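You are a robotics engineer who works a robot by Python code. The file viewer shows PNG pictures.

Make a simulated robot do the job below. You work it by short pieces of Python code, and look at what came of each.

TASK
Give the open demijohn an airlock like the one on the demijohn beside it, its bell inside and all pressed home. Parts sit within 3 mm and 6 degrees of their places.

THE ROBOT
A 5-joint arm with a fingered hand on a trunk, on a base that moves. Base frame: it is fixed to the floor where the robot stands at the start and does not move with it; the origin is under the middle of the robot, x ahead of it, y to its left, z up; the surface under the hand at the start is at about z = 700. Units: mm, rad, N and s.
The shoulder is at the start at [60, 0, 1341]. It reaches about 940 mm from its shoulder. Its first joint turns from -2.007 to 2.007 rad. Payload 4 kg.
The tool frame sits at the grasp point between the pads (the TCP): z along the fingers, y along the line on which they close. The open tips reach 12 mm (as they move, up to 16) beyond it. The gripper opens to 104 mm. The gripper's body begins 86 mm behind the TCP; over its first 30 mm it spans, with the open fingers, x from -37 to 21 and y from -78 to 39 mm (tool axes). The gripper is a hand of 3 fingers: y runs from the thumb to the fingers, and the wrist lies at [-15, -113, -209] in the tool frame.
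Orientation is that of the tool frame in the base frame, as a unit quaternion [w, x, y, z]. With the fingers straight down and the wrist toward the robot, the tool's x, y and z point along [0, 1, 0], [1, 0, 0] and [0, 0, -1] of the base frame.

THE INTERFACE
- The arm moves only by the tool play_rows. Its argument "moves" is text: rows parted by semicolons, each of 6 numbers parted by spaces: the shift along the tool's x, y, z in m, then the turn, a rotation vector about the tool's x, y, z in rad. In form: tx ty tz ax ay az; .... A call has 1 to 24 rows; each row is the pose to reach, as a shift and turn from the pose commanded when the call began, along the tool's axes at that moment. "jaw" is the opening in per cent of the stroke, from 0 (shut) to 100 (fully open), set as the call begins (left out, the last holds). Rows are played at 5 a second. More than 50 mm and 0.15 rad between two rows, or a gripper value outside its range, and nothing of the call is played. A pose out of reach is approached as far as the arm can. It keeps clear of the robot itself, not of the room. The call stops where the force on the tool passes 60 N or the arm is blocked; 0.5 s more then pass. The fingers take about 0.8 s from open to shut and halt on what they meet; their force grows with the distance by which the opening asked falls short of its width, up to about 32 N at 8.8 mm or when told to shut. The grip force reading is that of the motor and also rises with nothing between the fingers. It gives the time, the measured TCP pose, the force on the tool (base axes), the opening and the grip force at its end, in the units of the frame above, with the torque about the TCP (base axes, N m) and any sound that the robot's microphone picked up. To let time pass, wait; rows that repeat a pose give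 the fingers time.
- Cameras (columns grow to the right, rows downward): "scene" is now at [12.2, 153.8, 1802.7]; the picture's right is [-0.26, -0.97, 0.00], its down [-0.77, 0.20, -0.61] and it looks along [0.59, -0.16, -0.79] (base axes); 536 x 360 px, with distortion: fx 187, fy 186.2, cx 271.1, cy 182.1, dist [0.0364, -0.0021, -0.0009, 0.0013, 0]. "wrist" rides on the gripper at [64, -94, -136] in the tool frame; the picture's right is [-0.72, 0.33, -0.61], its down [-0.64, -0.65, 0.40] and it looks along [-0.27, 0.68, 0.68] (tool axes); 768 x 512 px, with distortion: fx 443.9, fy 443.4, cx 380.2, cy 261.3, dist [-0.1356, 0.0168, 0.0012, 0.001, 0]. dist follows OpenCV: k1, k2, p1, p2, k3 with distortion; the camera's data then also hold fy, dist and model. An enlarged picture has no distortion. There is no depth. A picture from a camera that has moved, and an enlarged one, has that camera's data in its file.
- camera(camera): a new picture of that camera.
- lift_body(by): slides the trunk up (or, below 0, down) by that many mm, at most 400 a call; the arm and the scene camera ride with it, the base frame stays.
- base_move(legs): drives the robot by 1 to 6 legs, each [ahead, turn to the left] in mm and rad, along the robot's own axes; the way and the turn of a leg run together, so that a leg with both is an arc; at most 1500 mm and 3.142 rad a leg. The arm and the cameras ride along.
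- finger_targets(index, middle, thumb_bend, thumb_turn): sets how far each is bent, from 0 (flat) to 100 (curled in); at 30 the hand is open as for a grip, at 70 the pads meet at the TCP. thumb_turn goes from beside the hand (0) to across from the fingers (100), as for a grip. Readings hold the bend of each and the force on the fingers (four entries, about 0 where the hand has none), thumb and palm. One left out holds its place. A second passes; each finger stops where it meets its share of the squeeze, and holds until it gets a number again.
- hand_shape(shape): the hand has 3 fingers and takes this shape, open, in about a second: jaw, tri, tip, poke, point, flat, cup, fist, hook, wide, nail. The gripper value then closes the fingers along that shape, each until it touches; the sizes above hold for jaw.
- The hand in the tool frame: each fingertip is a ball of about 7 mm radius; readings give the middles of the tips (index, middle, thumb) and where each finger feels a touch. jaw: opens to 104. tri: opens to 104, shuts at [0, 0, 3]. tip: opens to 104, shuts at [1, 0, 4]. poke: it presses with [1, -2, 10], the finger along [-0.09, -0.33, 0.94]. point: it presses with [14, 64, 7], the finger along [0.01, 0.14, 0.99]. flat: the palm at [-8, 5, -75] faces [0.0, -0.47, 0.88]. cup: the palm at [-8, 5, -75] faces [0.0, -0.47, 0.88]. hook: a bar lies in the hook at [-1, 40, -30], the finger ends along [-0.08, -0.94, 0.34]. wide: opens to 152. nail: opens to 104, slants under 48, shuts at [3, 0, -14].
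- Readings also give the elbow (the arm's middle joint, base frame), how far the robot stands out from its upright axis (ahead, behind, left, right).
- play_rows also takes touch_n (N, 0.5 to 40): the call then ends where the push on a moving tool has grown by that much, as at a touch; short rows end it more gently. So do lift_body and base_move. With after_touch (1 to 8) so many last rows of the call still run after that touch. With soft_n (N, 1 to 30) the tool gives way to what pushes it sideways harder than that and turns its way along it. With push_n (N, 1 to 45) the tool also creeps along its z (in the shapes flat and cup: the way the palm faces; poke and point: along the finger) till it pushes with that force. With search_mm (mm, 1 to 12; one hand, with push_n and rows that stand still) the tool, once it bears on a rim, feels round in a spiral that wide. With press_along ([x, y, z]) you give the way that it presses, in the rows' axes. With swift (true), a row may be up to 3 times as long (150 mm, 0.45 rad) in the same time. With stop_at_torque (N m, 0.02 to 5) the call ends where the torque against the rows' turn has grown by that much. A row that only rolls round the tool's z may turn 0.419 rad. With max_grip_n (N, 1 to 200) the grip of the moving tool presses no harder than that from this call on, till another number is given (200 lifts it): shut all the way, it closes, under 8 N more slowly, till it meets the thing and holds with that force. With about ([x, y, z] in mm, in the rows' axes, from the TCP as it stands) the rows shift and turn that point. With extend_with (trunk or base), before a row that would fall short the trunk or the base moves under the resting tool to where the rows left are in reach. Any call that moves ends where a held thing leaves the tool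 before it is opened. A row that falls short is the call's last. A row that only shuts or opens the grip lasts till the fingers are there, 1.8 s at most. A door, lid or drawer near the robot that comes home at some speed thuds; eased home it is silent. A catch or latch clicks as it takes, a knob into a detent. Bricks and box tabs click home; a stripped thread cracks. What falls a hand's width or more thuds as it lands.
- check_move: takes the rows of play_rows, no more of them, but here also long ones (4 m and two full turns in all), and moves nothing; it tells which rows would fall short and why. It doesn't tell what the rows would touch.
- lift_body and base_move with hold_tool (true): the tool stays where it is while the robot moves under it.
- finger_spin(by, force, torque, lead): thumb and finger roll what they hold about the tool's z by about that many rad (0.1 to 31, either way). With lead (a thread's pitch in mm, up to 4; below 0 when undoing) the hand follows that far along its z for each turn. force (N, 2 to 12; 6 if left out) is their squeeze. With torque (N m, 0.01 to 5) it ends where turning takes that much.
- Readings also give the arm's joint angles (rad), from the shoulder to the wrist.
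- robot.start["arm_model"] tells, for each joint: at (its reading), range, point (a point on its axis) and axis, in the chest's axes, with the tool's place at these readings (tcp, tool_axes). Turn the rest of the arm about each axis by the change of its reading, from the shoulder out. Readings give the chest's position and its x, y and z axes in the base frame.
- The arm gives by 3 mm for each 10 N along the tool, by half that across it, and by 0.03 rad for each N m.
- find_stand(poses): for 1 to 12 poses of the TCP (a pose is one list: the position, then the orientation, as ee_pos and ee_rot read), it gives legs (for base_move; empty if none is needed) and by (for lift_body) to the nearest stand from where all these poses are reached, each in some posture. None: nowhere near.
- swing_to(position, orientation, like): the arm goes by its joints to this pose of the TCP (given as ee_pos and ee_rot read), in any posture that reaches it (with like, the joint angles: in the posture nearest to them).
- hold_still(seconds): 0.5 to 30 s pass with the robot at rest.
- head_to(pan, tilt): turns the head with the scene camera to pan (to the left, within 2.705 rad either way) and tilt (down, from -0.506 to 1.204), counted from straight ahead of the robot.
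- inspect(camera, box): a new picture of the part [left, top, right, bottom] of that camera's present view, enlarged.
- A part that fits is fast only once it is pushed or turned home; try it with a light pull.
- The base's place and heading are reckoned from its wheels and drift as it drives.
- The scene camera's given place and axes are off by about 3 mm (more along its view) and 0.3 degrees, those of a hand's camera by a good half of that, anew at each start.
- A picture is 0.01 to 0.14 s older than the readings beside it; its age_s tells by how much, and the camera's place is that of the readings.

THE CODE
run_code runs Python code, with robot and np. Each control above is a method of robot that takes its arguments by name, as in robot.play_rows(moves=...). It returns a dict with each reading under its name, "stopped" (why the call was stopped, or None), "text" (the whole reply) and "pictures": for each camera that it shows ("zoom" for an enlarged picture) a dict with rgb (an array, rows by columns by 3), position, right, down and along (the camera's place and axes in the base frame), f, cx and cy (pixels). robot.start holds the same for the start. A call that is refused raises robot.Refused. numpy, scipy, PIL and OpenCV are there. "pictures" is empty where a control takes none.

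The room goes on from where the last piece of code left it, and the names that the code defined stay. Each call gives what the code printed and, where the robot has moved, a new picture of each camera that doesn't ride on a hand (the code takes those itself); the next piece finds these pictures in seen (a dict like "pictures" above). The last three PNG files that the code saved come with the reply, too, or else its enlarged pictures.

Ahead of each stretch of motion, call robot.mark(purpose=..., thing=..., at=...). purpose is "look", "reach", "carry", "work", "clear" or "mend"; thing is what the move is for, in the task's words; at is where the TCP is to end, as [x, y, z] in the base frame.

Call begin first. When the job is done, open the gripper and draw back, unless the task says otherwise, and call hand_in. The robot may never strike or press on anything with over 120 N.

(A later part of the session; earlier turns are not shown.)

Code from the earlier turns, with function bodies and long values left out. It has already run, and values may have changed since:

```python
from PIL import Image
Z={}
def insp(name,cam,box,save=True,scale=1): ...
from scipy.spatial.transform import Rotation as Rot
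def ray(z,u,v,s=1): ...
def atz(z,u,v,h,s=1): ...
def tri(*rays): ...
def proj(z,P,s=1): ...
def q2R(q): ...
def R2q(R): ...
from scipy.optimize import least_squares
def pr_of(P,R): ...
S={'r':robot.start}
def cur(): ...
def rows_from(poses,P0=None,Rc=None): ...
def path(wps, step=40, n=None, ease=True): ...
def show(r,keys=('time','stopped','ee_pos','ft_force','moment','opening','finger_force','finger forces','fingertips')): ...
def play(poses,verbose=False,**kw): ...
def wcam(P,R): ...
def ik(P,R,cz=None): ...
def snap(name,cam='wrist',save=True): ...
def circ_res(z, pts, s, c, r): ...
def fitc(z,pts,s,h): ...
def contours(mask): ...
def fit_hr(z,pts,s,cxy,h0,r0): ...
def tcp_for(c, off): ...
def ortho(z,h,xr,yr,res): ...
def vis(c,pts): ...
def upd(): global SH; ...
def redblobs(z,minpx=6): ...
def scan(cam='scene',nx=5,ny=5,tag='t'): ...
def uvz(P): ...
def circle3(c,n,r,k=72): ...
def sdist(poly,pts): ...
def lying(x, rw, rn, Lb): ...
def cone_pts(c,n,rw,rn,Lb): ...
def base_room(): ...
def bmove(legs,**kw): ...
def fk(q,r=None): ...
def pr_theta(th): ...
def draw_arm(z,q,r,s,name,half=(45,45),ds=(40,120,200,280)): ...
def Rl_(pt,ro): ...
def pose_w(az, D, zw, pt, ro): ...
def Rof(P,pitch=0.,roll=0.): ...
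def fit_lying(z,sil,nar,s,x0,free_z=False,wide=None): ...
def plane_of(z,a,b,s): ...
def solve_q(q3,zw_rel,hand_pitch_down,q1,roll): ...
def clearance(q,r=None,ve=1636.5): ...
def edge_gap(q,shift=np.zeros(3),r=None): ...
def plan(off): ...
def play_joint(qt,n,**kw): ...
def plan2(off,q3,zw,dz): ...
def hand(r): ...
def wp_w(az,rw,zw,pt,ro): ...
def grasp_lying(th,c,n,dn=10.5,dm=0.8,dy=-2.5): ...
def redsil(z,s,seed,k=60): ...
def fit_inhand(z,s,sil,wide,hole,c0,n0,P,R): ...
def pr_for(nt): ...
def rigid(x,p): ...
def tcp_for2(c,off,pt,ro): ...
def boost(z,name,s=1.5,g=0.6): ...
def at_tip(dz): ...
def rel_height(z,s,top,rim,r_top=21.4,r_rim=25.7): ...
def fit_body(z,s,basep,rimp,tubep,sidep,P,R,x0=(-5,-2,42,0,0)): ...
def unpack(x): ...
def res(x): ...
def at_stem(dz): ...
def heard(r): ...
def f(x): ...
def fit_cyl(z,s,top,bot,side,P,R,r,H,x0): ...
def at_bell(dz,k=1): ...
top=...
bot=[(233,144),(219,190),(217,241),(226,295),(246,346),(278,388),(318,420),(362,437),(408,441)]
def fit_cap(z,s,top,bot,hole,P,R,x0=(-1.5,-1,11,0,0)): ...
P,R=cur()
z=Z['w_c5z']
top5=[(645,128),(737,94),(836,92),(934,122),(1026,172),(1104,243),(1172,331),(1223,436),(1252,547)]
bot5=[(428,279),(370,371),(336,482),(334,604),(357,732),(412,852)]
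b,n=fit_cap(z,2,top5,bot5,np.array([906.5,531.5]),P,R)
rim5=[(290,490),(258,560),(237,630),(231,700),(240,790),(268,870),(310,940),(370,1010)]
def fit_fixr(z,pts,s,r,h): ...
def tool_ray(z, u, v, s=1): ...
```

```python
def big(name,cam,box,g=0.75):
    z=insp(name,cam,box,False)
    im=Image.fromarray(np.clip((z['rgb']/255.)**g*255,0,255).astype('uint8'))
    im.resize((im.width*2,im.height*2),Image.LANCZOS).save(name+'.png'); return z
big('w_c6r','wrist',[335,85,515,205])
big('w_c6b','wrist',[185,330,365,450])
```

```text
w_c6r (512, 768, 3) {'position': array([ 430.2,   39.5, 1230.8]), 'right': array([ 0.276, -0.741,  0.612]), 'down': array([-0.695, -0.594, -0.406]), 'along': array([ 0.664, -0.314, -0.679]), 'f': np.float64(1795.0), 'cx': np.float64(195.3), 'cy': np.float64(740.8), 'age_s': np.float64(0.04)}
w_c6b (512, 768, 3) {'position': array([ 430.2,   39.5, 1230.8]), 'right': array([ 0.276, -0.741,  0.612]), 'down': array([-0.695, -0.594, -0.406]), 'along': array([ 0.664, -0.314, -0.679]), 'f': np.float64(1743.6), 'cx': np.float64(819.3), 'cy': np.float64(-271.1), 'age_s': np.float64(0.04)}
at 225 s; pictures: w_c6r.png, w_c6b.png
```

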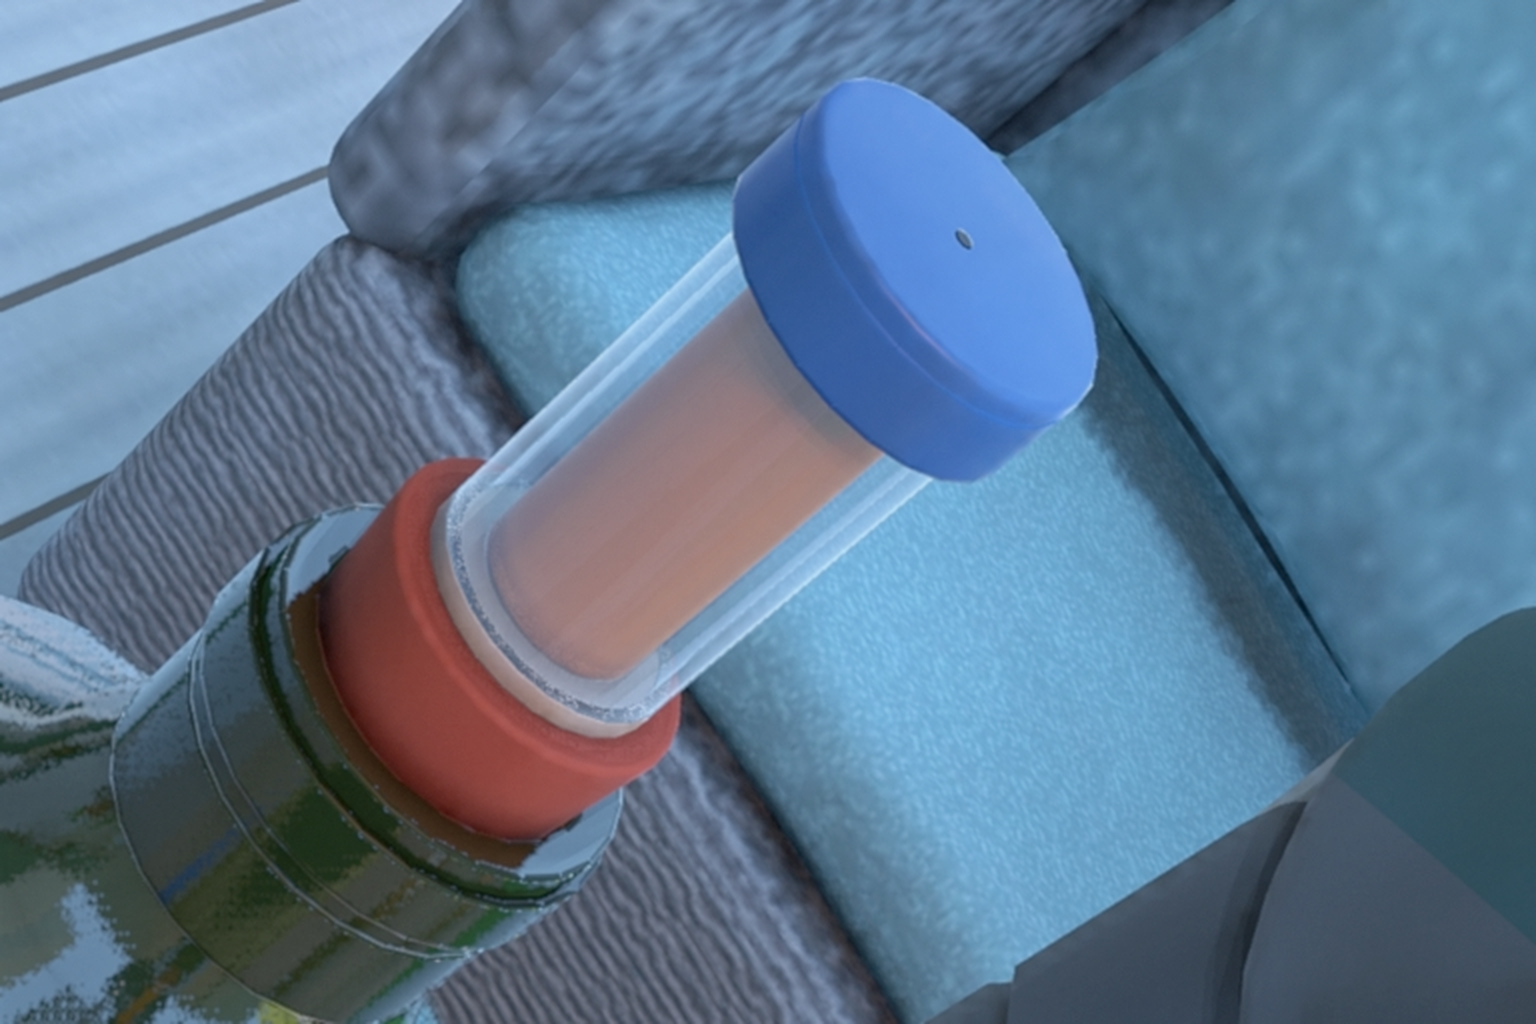

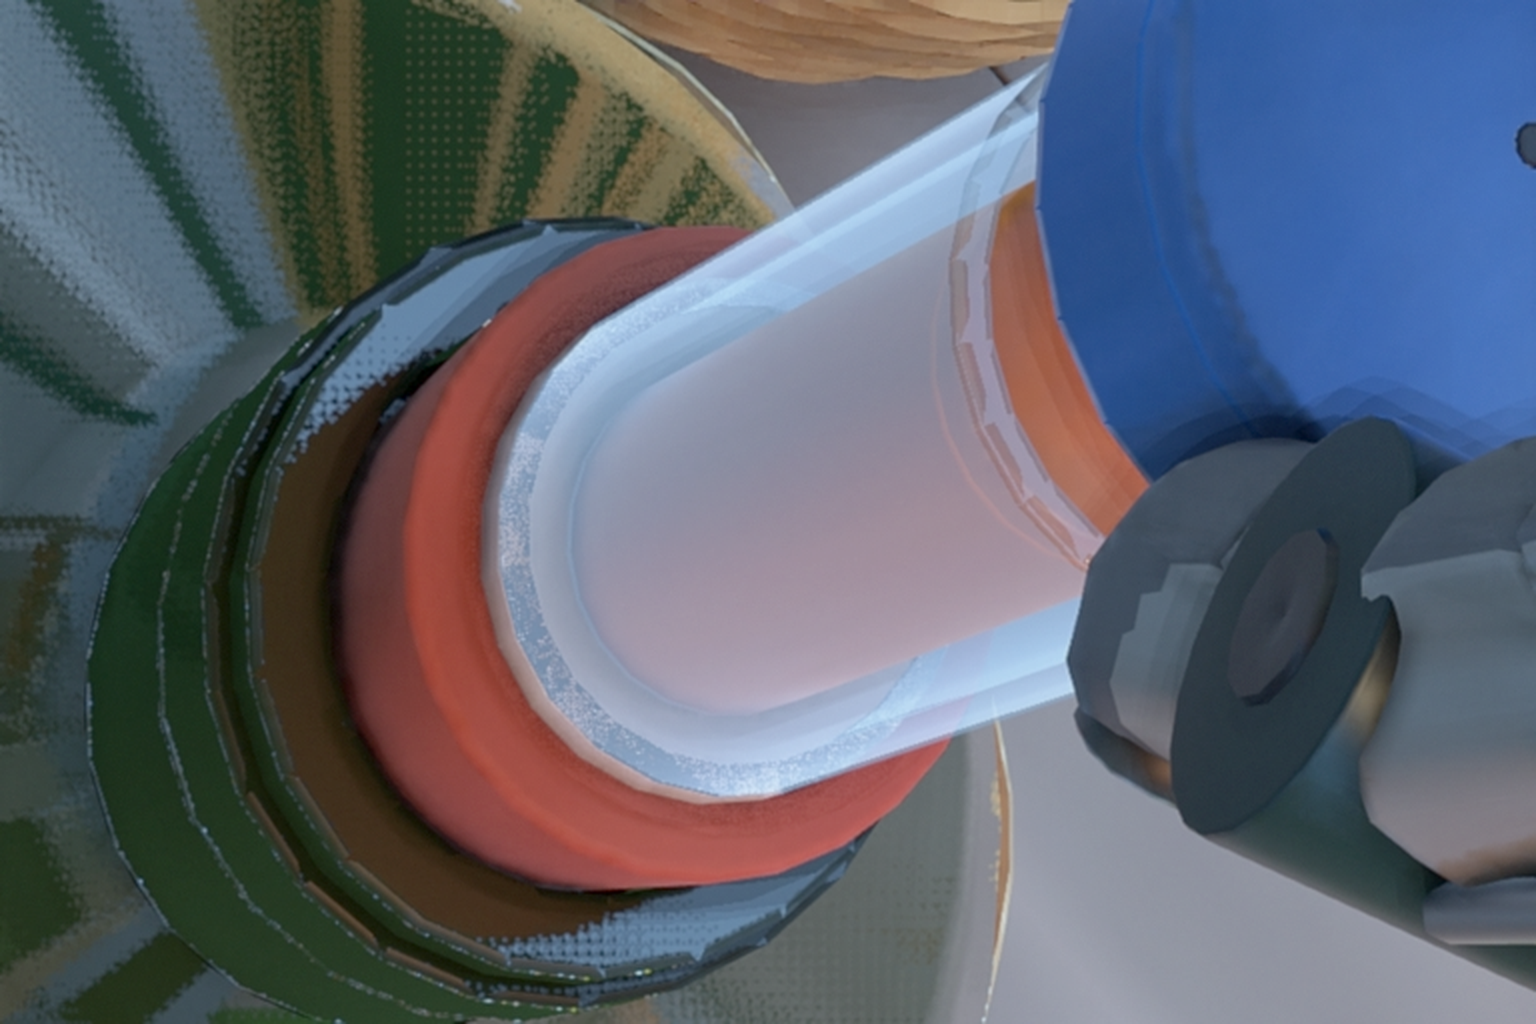

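```python
zr=Z['w_c6r']; I3=np.diag([1,-1,-1.])
rtop=[(838,82),(865,77),(900,86),(945,113),(992,153),(1036,203),(1070,260),(1091,312),(1098,353),(1090,388)]
rbot=[(736,183),(732,222),(742,268),(765,318),(800,372),(842,418),(888,455),(935,478),(972,481)]
b,n=fit_cap(zr,2,rtop,rbot,np.array([963,238.5]),np.array([778,-43,1070.]),I3,(0,0,12,0,0))
cb=np.array([778,-43,1070.])+I3@b; print('ref cap bottom',cb,'axis',I3@n)
rside=[(732,234),(650,312),(560,395),(486,463),(932,480),(850,548),(760,624),(683,691)]
rbb=[(437,513),(430,545),(438,585),(462,633),(500,683),(545,718),(590,738),(625,737)]
def line_d(z,pts,s,c,n):
    out=[]
    for u,v in pts:
        o,d=ray(z,u,v,s); m=np.cross(d,n); m/=np.linalg.norm(m); out.append((c-o)@m)
    return np.array(out)
print('ref body r',line_d(zr,rside,2,cb,np.array([0,0,1.])))
print('ref body bottom',fit_hr(zr,rbb,2,cb[:2],1005,17.2))
# mine
zb=Z['w_c6b']
side=[(1045,64),(900,147),(750,233),(610,315),(1072,692),(950,733),(830,776)]
bb=[(540,375),(500,440),(483,515),(484,590),(503,665),(545,735),(610,785),(680,802),(750,801)]
rimb=[(985,140),(962,195),(949,260),(948,320),(962,390),(985,450),(1020,510),(1065,560)]
for c in [(519.1,-32.0),(520,-32.7),(521,-33.5)]:
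    print(c,line_d(zb,side,2,np.array([c[0],c[1],1040]),np.array([0,0,1.])))
for h in (1063,1065,1067): print('rim',h,fitc(zb,rimb,2,h))
for h in (1001,1003,1005,1007): print('bot',h,fitc(zb,bb,2,h))
```

```text
rms 1.246711272893501
ref cap bottom [ 781.606  -44.368 1055.095] axis [ 0.006 -0.007 -1.   ]
ref body r [ 16.523  16.503  16.687  16.866 -16.909 -16.884 -16.973 -17.227]
ref body bottom (array([1000.679,   17.33 ]), np.float64(0.15865495333308388))
(519.1, -32.0) [ 16.786  16.839  16.893  16.849 -16.655 -16.697 -16.902]
(520, -32.7) [ 16.936  16.989  17.043  16.998 -16.839 -16.882 -17.089]
(521, -33.5) [ 17.121  17.174  17.23   17.184 -17.03  -17.073 -17.282]
rim 1063 (array([520.948, -33.569,  17.188]), 0.03033646902381126)
rim 1065 (array([519.866, -32.698,  16.983]), 0.029974878620641823)
rim 1067 (array([518.785, -31.827,  16.778]), 0.02961328891023362)
bot 1001 (array([519.47 , -32.633,  16.878]), 0.15407073452703357)
bot 1003 (array([518.693, -32.006,  16.731]), 0.15272169460088808)
bot 1005 (array([517.915, -31.378,  16.584]), 0.15137295173560952)
bot 1007 (array([517.138, -30.75 ,  16.437]), 0.15002449830104642)
at 225 s; pictures: none, as the robot has not moved
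```

```python
P,R=cur()
R2_=Rot.from_rotvec([0,-0.02,0]).as_matrix()@R
print((R2_@np.array([-0.015,-0.031,1])))
d=np.array([0.3,-1.3,-15.7])
pr,_=pr_of(P,R); print(pr)
ps=[]
for f in (0.45,0.85,1.0):
    p=P+np.array([d[0]*min(1,f*1.5),d[1]*min(1,f*1.5),d[2]*f]); ps.append((p,Rof(p,pr[0]-0.02*min(1,f*1.5),pr[1])))
print(ps[-1][1]@np.array([-0.015,-0.031,1]))
r=play(ps,touch_n=2); hand(r); print(heard(r))
big('w_c7','wrist',[225,290,435,430])
```

```text
[-0.011 -0.014 -1.   ]
[-0.001 -0.003]
[-0.011 -0.016 -1.   ]
time=225.9; stopped=None; ee_pos=[517.6, -34.6, 1080.4]; ft_force=[0.1, -0.5, 0.3]; moment=[-0.01, -0.02, 0.0]; opening=32.2; finger_force=7.3; finger forces=[4.4, 2.2, 0.0, 0.0, 6.0, 0.1]; fingertips=[[5.5, 22.5, 3.8], [-11.0, 22.4, 4.8], [0.2, -26.7, 3.2]]
  tool z [ 0.021 -0.005 -1.   ] y [ 0.997 -0.071  0.021] chest z 1341.0
{'time': 225.9, 'bend': [58.0, 58.0, 57.0, 100.0], 'finger forces': [4.4, 2.2, 0.0, 0.0, 6.0, 0.1], 'fingertips': [[5.5, 22.5, 3.8], [-11.0, 22.4, 4.8], [0.2, -26.7, 3.2]], 'touch': [[5.1, 18.8, 2.8], [-7.9, 17.8, 3.0], [1.0, -20.9, 2.0]], 'finger_force': 7.3, 'opening': 32.2}
[]
w_c7 (512, 768, 3) {'position': array([ 425.9,   37. , 1212.8]), 'right': array([ 0.263, -0.737,  0.622]), 'down': array([-0.688, -0.596, -0.415]), 'along': array([ 0.677, -0.319, -0.664]), 'f': np.float64(1551.8), 'cx': np.float64(568.2), 'cy': np.float64(-100.8), 'age_s': np.float64(0.034)}
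at 226 s; pictures: scene, w_c7.png
```

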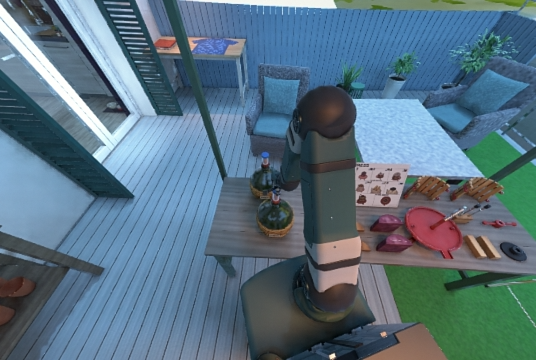

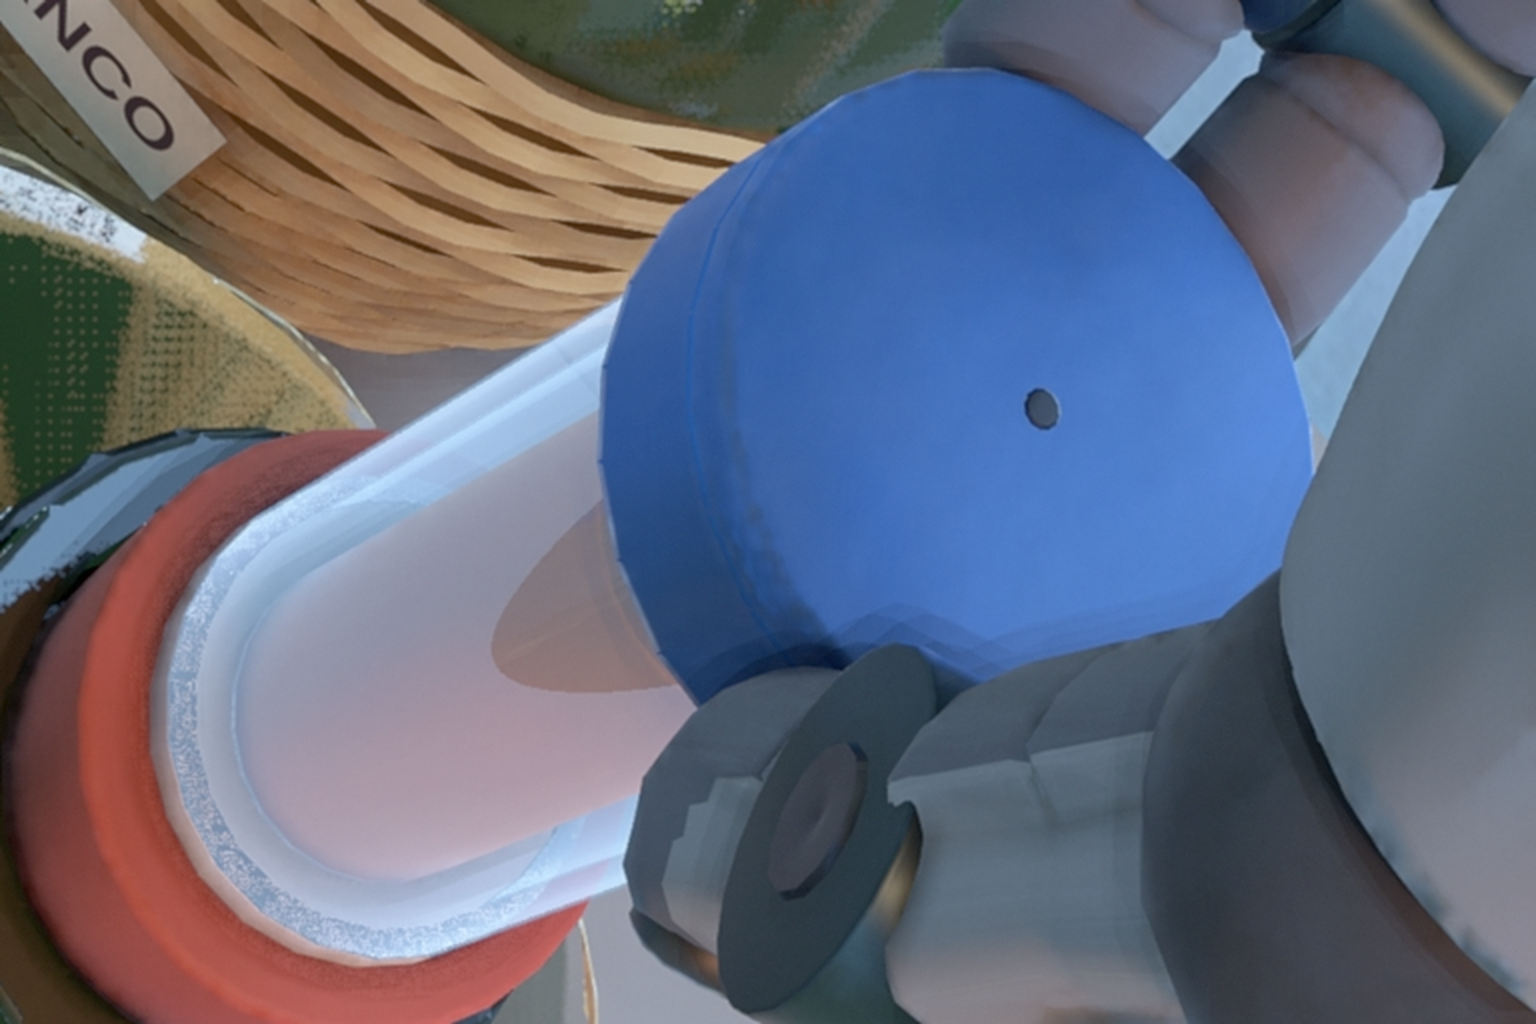

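```python
P,R=cur(); z=Z['w_c7']
top7=[(840,97),(912,70),(988,69),(1063,93),(1134,131),(1194,186),(1247,254),(1286,335),(1308,420)]
bot7=[(672,214),(628,284),(604,371),(601,461),(620,561),(661,654)]
b,n=fit_cap(z,2,top7,bot7,np.array([1042.5,409]),P,R); cbw=P+R@b; print('tool',b,n,'base',cbw,R@n)
side7=[(618,298),(500,368),(390,432),(270,507),(622,886),(560,907),(480,939)]
bb7=[(205,563),(168,620),(152,690),(152,760),(170,830),(208,892),(265,940),(335,963),(400,964)]
def fit_body(z,side,bb,s,r=16.8):
    # bottom circle radius as measured in the same scale; axis vertical
    def f(x): return np.r_[np.abs(line_d(z,side,s,np.array([x[0],x[1],1040]),np.array([0,0,1.])))-r, circ_res(z,bb,s,np.array([x[0],x[1],x[2]]),16.9)]
    so=least_squares(f,[519,-32,1003]); return so.x,np.std(so.fun)
print('before',fit_body(Z['w_c6b'],side,bb,2))
print('now',fit_body(z,side7,bb7,2))
for h in (1001,1003): print(h,fitc(Z['w_c6b'],bb,2,h)[0],fitc(z,bb7,2,h)[0])
```

```text
rms 1.1991152092670239
tool [ 0.51  -0.543 11.06 ] [-0.011 -0.032  0.999] base [ 517.327  -34.109 1069.329] [-0.011 -0.014 -1.   ]
before (array([ 519.005,  -32.001, 1002.909]), np.float64(0.17410764367446616))
now (array([ 516.975,  -33.05 , 1003.271]), np.float64(0.13112932042698833))
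1001 [519.47  -32.633  16.878] [517.634 -33.762  16.848]
1003 [518.693 -32.006  16.731] [516.767 -33.094  16.689]
at 226 s; pictures: none, as the robot has not moved
```

```python
P,R=cur()
ps=[(P+np.array(d),R) for d in [(-0.3,0.9,-1.0),(-0.3,0.9,-3.0),(-0.3,0.9,-5.0),(-0.3,0.9,-7.0)]]
r=play(ps,touch_n=1.8); hand(r); print(heard(r))
big('w_c8','wrist',[225,290,435,430])
```

```text
time=227.2; stopped=None; ee_pos=[517.4, -32.5, 1073.0]; ft_force=[0.3, 0.4, 0.2]; moment=[-0.01, -0.02, 0.0]; opening=32.2; finger_force=7.1; finger forces=[4.4, 2.2, 0.0, 0.0, 6.1, 0.0]; fingertips=[[5.5, 22.5, 3.8], [-11.0, 22.4, 4.8], [0.2, -26.7, 3.2]]
  tool z [ 0.02  -0.004 -1.   ] y [ 0.997 -0.071  0.02 ] chest z 1341.0
{'time': 227.2, 'bend': [58.0, 58.0, 57.0, 100.0], 'finger forces': [4.4, 2.2, 0.0, 0.0, 6.1, 0.0], 'fingertips': [[5.5, 22.5, 3.8], [-11.0, 22.4, 4.8], [0.2, -26.7, 3.2]], 'touch': [[4.7, 19.1, 3.1], [-8.8, 18.0, 3.1], [1.6, -21.8, 1.8]], 'finger_force': 7.1, 'opening': 32.2}
[]
w_c8 (512, 768, 3) {'position': array([ 426. ,   38.3, 1206.3]), 'right': array([ 0.263, -0.739,  0.621]), 'down': array([-0.687, -0.595, -0.417]), 'along': array([ 0.677, -0.317, -0.664]), 'f': np.float64(1551.8), 'cx': np.float64(568.2), 'cy': np.float64(-100.8), 'age_s': np.float64(0.038)}
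at 227 s; pictures: scene, w_c8.png
```

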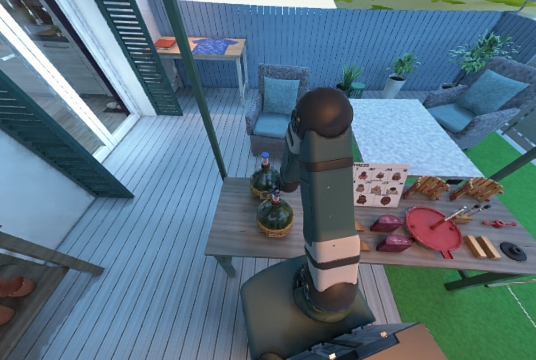

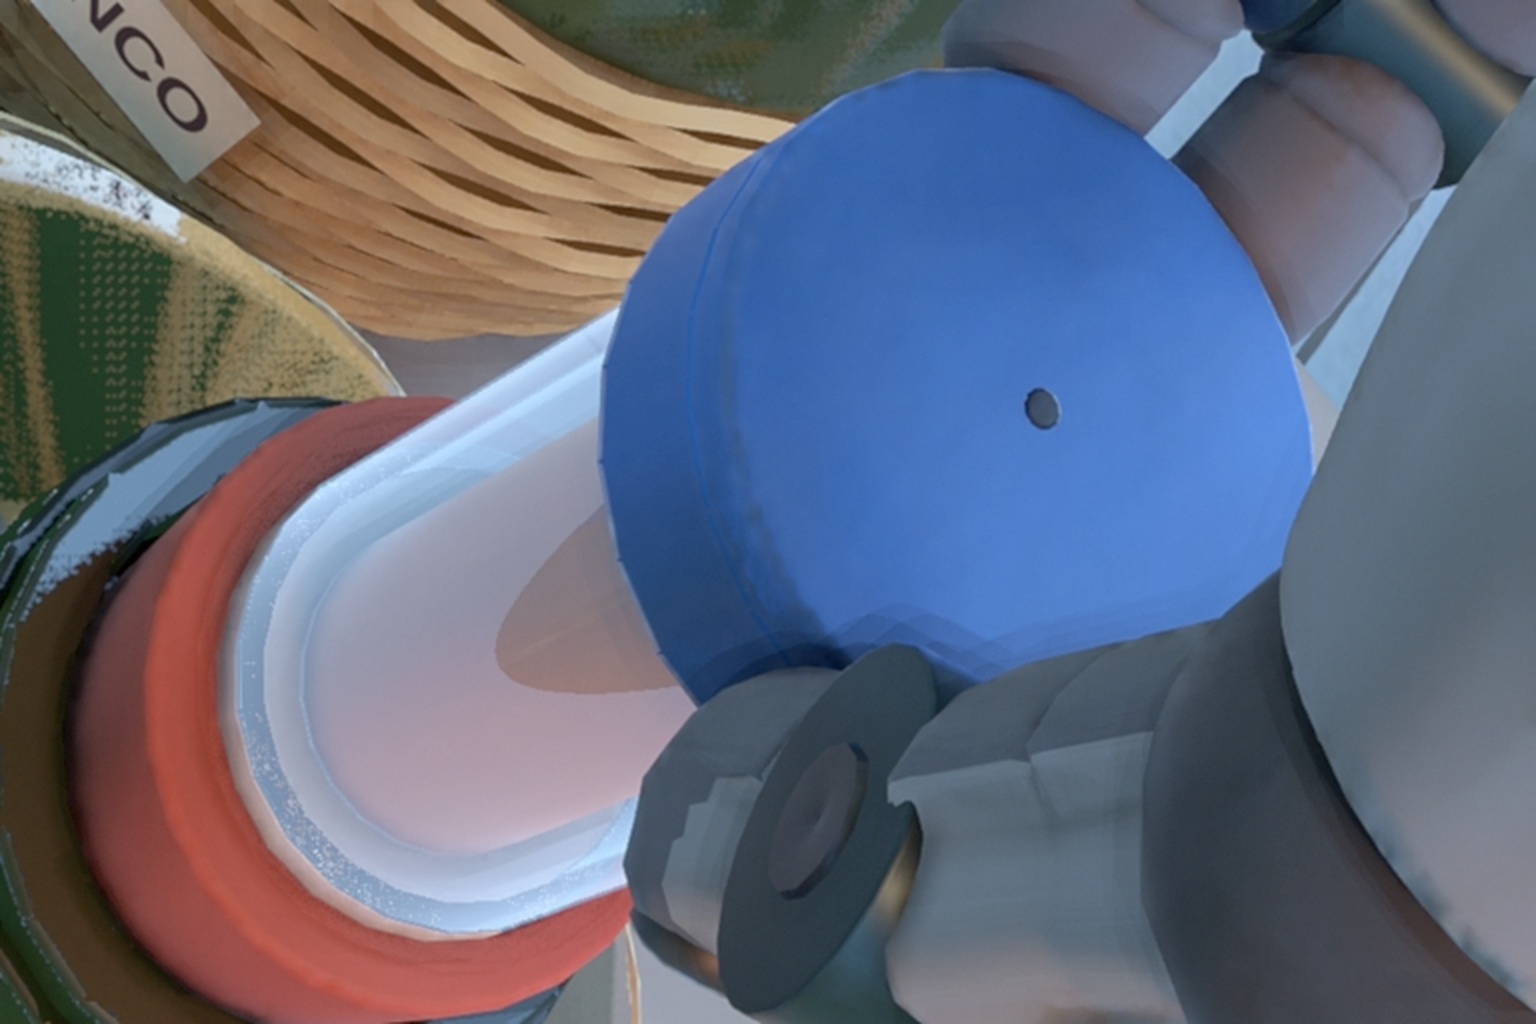

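```python
P,R=cur(); z=Z['w_c8']
b,n=fit_cap(z,2,top7,bot7,np.array([1042.5,409]),P,R); cbw=P+R@b; print('tool',b,n,'base',cbw,R@n)
side8=[(614,308),(520,364),(450,404),(340,471),(622,887),(570,907),(510,928)]
bb8=[(272,528),(236,585),(221,655),(220,725),(238,797),(278,862),(337,912),(405,937),(470,938)]
print('now',fit_body(z,side8,bb8,2))
```

```text
rms 1.1970208140209992
tool [ 0.172 -0.044 10.294] [-0.01 -0.03  1.  ] base [ 517.571  -32.361 1062.707] [-0.011 -0.011 -1.   ]
now (array([ 518.174,  -32.16 , 1004.805]), np.float64(0.09618306155333824))
at 227 s; pictures: none, as the robot has not moved
```

```python
P,R=cur()
Pp=tcp_for([517.8,-32.5,1094.],[-2.0,3.5,0]); print(Pp)
robot.mark(purpose='clear',thing='airlock cap',at=[float(Pp[0]),float(Pp[1]),1094.])
ps=[(P,R),(P,R),(P+[0,0,3],R),(P+[-0.5,0,13],Rof(P,-0.01,0)),(Pp,Rof(Pp,0,0))]
r=play(ps,jaw=52); hand(r); print(heard(r))
big('w_c9','wrist',[200,300,425,450])
```

```text
[ 514.442  -30.27  1094.   ]
time=229.4; stopped=None; ee_pos=[513.6, -31.5, 1094.2]; ft_force=[-0.5, -0.3, -0.8]; moment=[0.02, -0.03, -0.01]; opening=54.0; finger_force=0.1; finger forces=[0.0, 0.0, 0.0, 0.0, 0.0, 0.0]; fingertips=[[6.0, 34.7, 4.1], [-11.1, 34.4, 4.7], [0.4, -34.3, 2.5]]
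  tool z [ 0.     0.003 -1.   ] y [ 0.997 -0.072 -0.   ] chest z 1341.0
{'time': 229.4, 'bend': [49.0, 49.0, 49.0, 100.0], 'finger forces': [0.0, 0.0, 0.0, 0.0, 0.0, 0.0], 'fingertips': [[6.0, 34.7, 4.1], [-11.1, 34.4, 4.7], [0.4, -34.3, 2.5]], 'touch': None, 'finger_force': 0.1, 'opening': 54.0}
[]
w_c9 (512, 768, 3) {'position': array([ 426.5,   38.4, 1230. ]), 'right': array([ 0.272, -0.743,  0.611]), 'down': array([-0.697, -0.59 , -0.407]), 'along': array([ 0.663, -0.315, -0.678]), 'f': np.float64(1423.5), 'cx': np.float64(614.5), 'cy': np.float64(-124.5), 'age_s': np.float64(0.045)}
at 229 s; pictures: scene, w_c9.png
```

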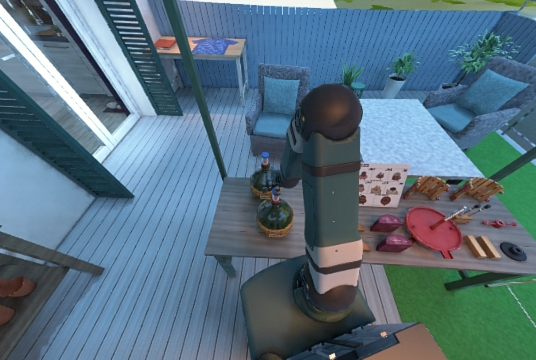

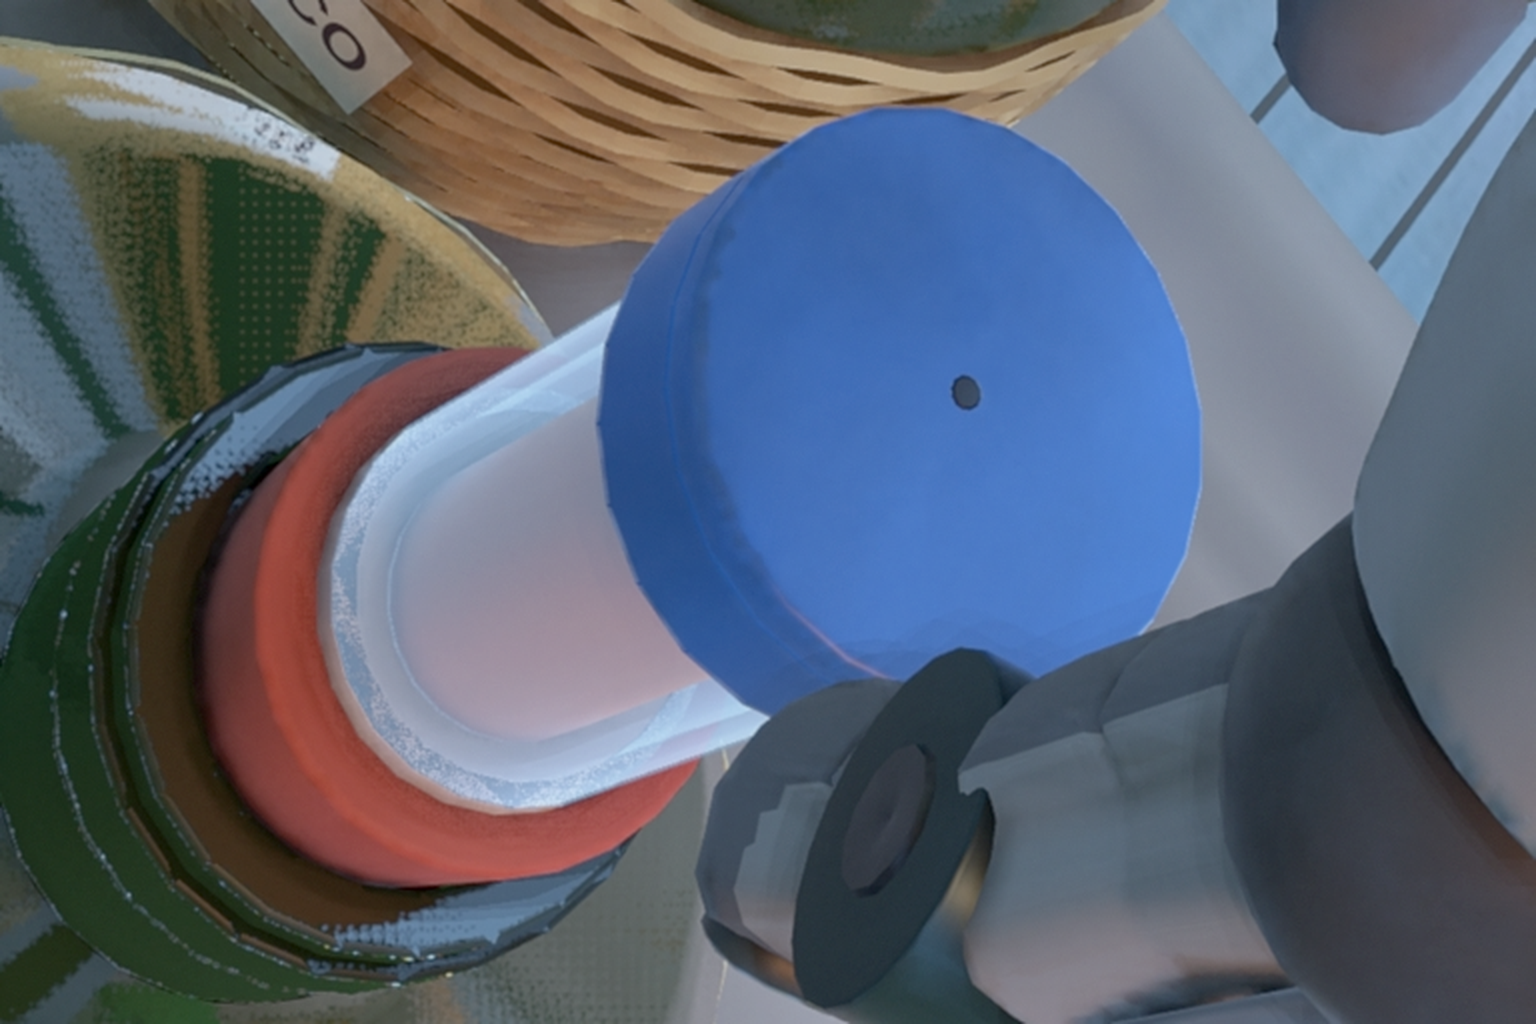

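```python
P,R=cur(); z=Z['w_c9']
top9=[(815,128),(875,109),(940,108),(1005,128),(1066,163),(1118,213),(1159,273),(1188,343),(1201,413),(1200,487),(1186,555),(1152,619)]
bot9=[(637,268),(607,340),(597,423),(607,505),(636,581),(682,652),(742,703)]
b,n=fit_cap(z,2,top9,bot9,np.array([965.5,392]),P,R,(0,0,30,0,0)); cbw=P+R@b; print('tool',b,n,'base',cbw,R@n)
side9=[(616,303),(560,335),(480,383),(415,421),(760,732),(690,757),(600,791)]
bb9=[(362,470),(331,528),(317,590),(320,655),(340,718),(378,768),(435,800),(495,813),(555,808)]
print('body',fit_body(z,side9,bb9,2))
```

```text
rms 1.2435195898980296
tool [-2.405  5.015 34.804] [-0.006 -0.01   1.   ] base [ 518.432  -34.162 1059.389] [-0.01  -0.003 -1.   ]
body (array([ 518.466,  -33.816, 1003.075]), np.float64(0.19389018596656335))
at 229 s; pictures: none, as the robot has not moved
```

```python
P,R=cur()
robot.mark(purpose='work',thing='airlock cap and bung',at=[float(P[0]),float(P[1]),1079.])
r=robot.play_rows(moves='; '.join(['0 0 0 0 0 0']*14),jaw=0,max_grip_n=200,push_n=15); S['r']=r
print(r['text'])
big('w_d0','wrist',[200,300,425,450])
```

```text
time: 234.3
ee_pos: [514.4, -31.5, 1079.4]
ee_rot: [0.0, 0.732, 0.681, 0.002]
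ft_force: [1.4, -1.2, 4.2]
mean force: [0.54, -0.12, 3.54]
moment: [-0.04, -0.01, -0.02]
opening: 0.2
finger_force: 32.0
shape: jaw
bend: [72.0, 72.0, 70.0, 100.0]
finger forces: [0.0, 0.1, 0.0, 0.0, 0.0, 0.0]
fingertips: [[7.2, -0.7, 2.0], [-10.9, 2.2, 3.5], [-1.2, 4.6, 0.1]]
joint angles: [0.101, 0.508, 0.0, 2.351, 0.0, -0.365, 0.005]
elbow: [266.3, -28.8, 1619.3]
joints allow a turn about the tool's z of: [0.0, 0.0]
trunk travel left (down, up): [-854.0, 136.0]
robot x, y, heading: [9.0, -18.7, 0.032]
stands out: [549.0, 286.0, 326.0, 326.0]
chest position: [8.7, -17.4, 1341.0]
chest axes: [[0.9995, 0.0326, 0.0002], [-0.0326, 0.9995, -0.0001], [-0.0002, 0.0001, 1.0]]
head pan, tilt: [-0.298, 0.902]
stops so far: 1
w_d0 (512, 768, 3) {'position': array([ 426.7,   39. , 1216.3]), 'right': array([ 0.271, -0.744,  0.611]), 'down': array([-0.697, -0.589, -0.409]), 'along': array([ 0.664, -0.315, -0.678]), 'f': np.float64(1423.5), 'cx': np.float64(614.5), 'cy': np.float64(-124.5), 'age_s': np.float64(0.038)}
at 235 s; pictures: scene, w_d0.png
```

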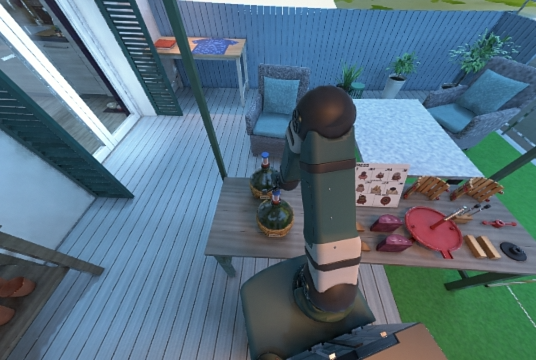

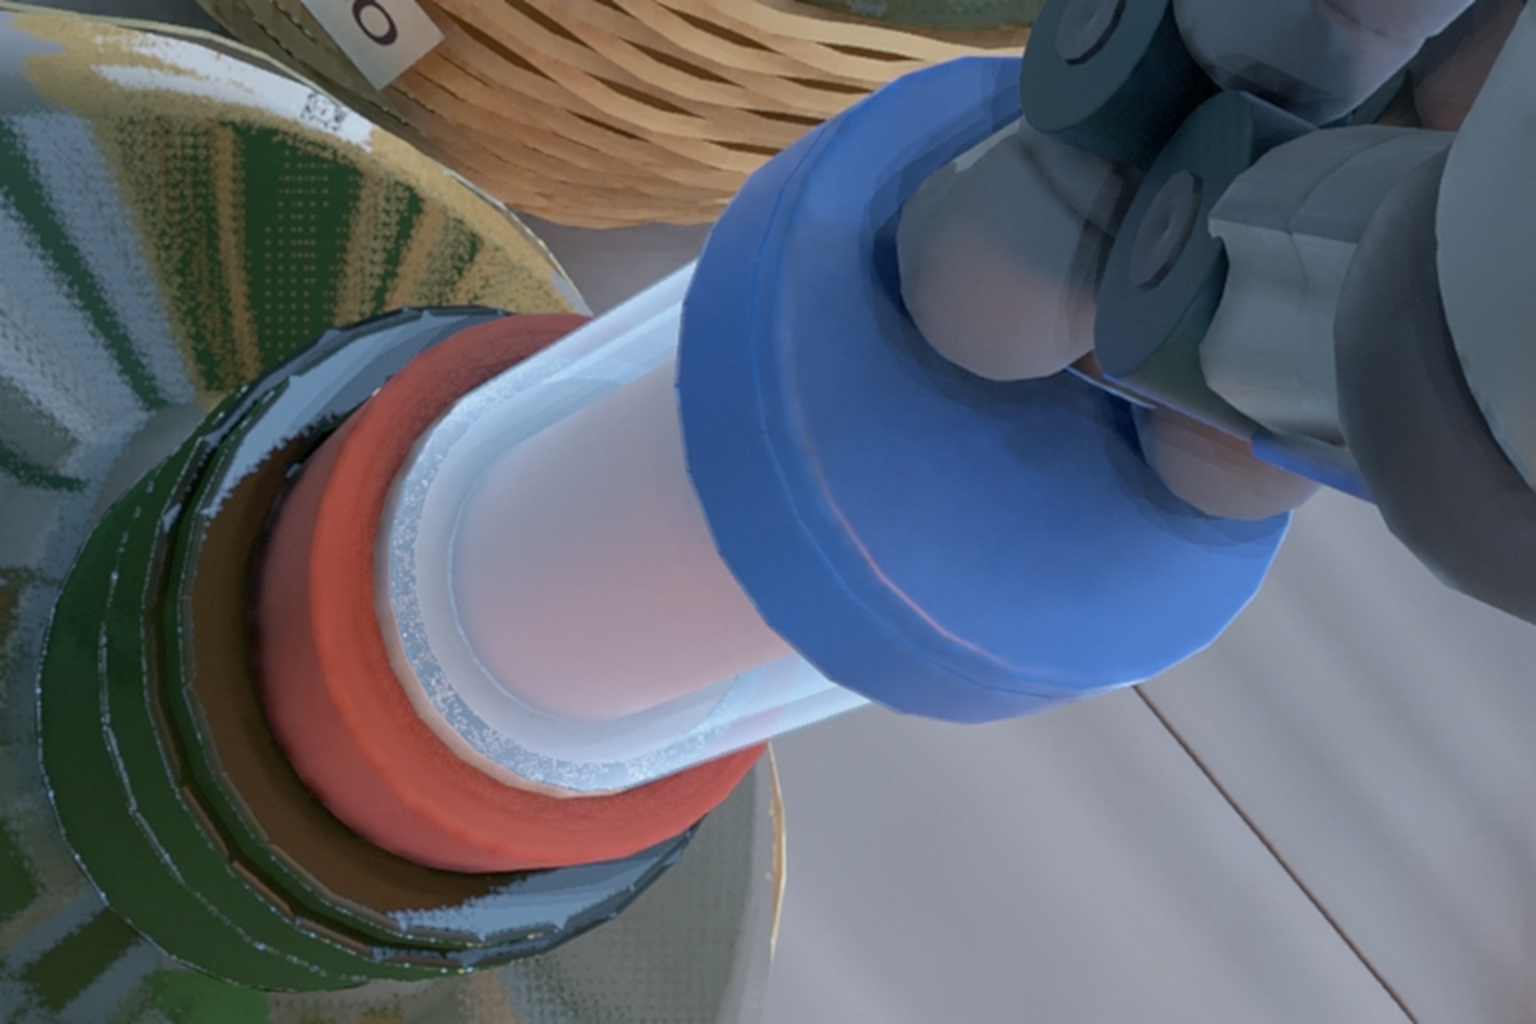

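```python
r=robot.play_rows(moves='; '.join(['0 0 0 0 0 0']*14),push_n=15); S['r']=r
print(r['text'])
big('w_d1','wrist',[200,300,425,450])
```

```text
time: 238.5
ee_pos: [516.1, -28.9, 1076.3]
ee_rot: [0.0, 0.732, 0.681, 0.004]
ft_force: [2.3, -0.2, 11.7]
mean force: [1.33, -0.68, 13.11]
moment: [0.03, 0.03, -0.03]
opening: 0.2
finger_force: 32.5
shape: jaw
bend: [74.0, 74.0, 71.0, 100.0]
finger forces: [0.0, 0.0, 0.0, 0.0, 0.1, 0.1]
fingertips: [[5.0, -3.6, 0.1], [-10.3, -6.4, -2.2], [-1.1, 8.6, -2.0]]
joint angles: [0.099, 0.522, 0.0, 2.347, 0.0, -0.377, 0.009]
elbow: [267.6, -30.2, 1611.9]
joints allow a turn about the tool's z of: [0.0, 0.0]
trunk travel left (down, up): [-854.0, 136.0]
robot x, y, heading: [9.0, -18.7, 0.032]
stands out: [548.0, 286.0, 326.0, 326.0]
chest position: [8.1, -17.2, 1339.7]
chest axes: [[0.9995, 0.0327, 0.0007], [-0.0327, 0.9995, 0.0003], [-0.0006, -0.0003, 1.0]]
head pan, tilt: [-0.298, 0.902]
heard: snap
stops so far: 1
w_d1 (512, 768, 3) {'position': array([ 426.7,   41. , 1211.9]), 'right': array([ 0.27 , -0.744,  0.611]), 'down': array([-0.695, -0.59 , -0.412]), 'along': array([ 0.667, -0.314, -0.676]), 'f': np.float64(1423.5), 'cx': np.float64(614.5), 'cy': np.float64(-124.5), 'age_s': np.float64(0.051)}
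at 239 s; pictures: scene, w_d1.png
```

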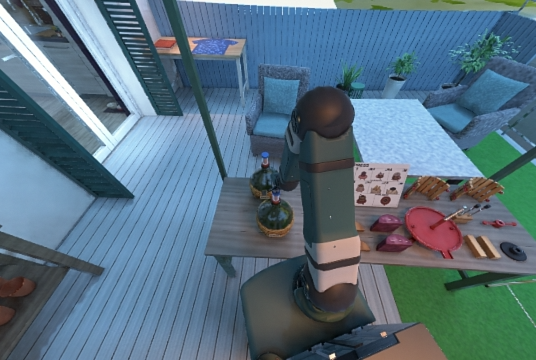

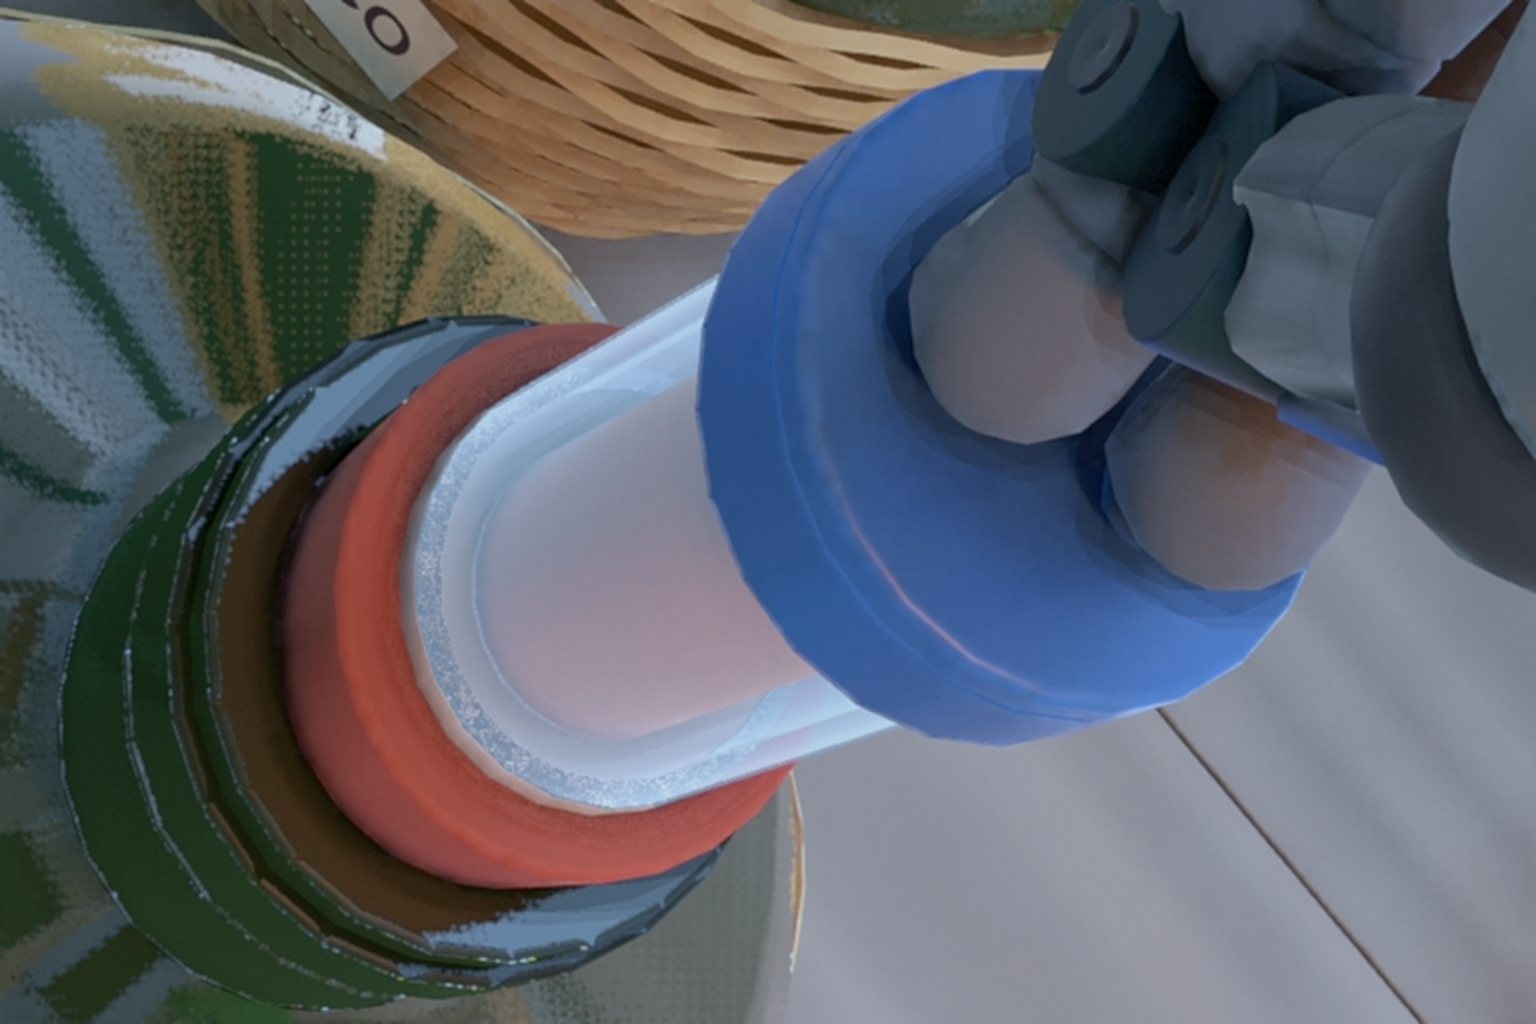

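```python
z=Z['w_d1']; P,R=cur()
botd=[(775,187),(733,249),(706,323),(696,408),(709,495),(742,578),(793,649),(857,705),(926,737),(1000,745)]
sided=[(715,276),(640,320),(560,368),(490,408),(890,727),(800,759),(700,795)]
bbd=[(440,457),(410,520),(401,588),(405,640),(425,695),(470,760),(530,798),(590,813),(650,808)]
xb,e=fit_body(z,sided,bbd,2); print('body',xb,e)
so=least_squares(lambda x:circ_res(z,botd,2,np.array(x),20.79),[518,-33,1058]); print('cap bottom',so.x,np.std(so.fun))
so=least_squares(lambda x:circ_res(z,botd,2,np.array([xb[0],xb[1],x[0]]),x[1]),[1058,20.8]); print('cap bottom on axis',so.x,np.std(so.fun))
big('w_d1n','wrist',[195,335,345,435])
```

```text
body [ 516.902  -31.431 1003.808] 0.08984106025817173
cap bottom [ 518.6    -33.121 1052.606] 0.08107874876246454
cap bottom on axis [1055.803   20.362] 0.17863464637732204
w_d1n (512, 768, 3) {'position': array([ 426.7,   41. , 1211.9]), 'right': array([ 0.27 , -0.744,  0.611]), 'down': array([-0.695, -0.59 , -0.412]), 'along': array([ 0.667, -0.314, -0.676]), 'f': np.float64(2102.8), 'cx': np.float64(928.1), 'cy': np.float64(-351.3), 'age_s': np.float64(0.051)}
at 239 s; pictures: w_d1n.png
```

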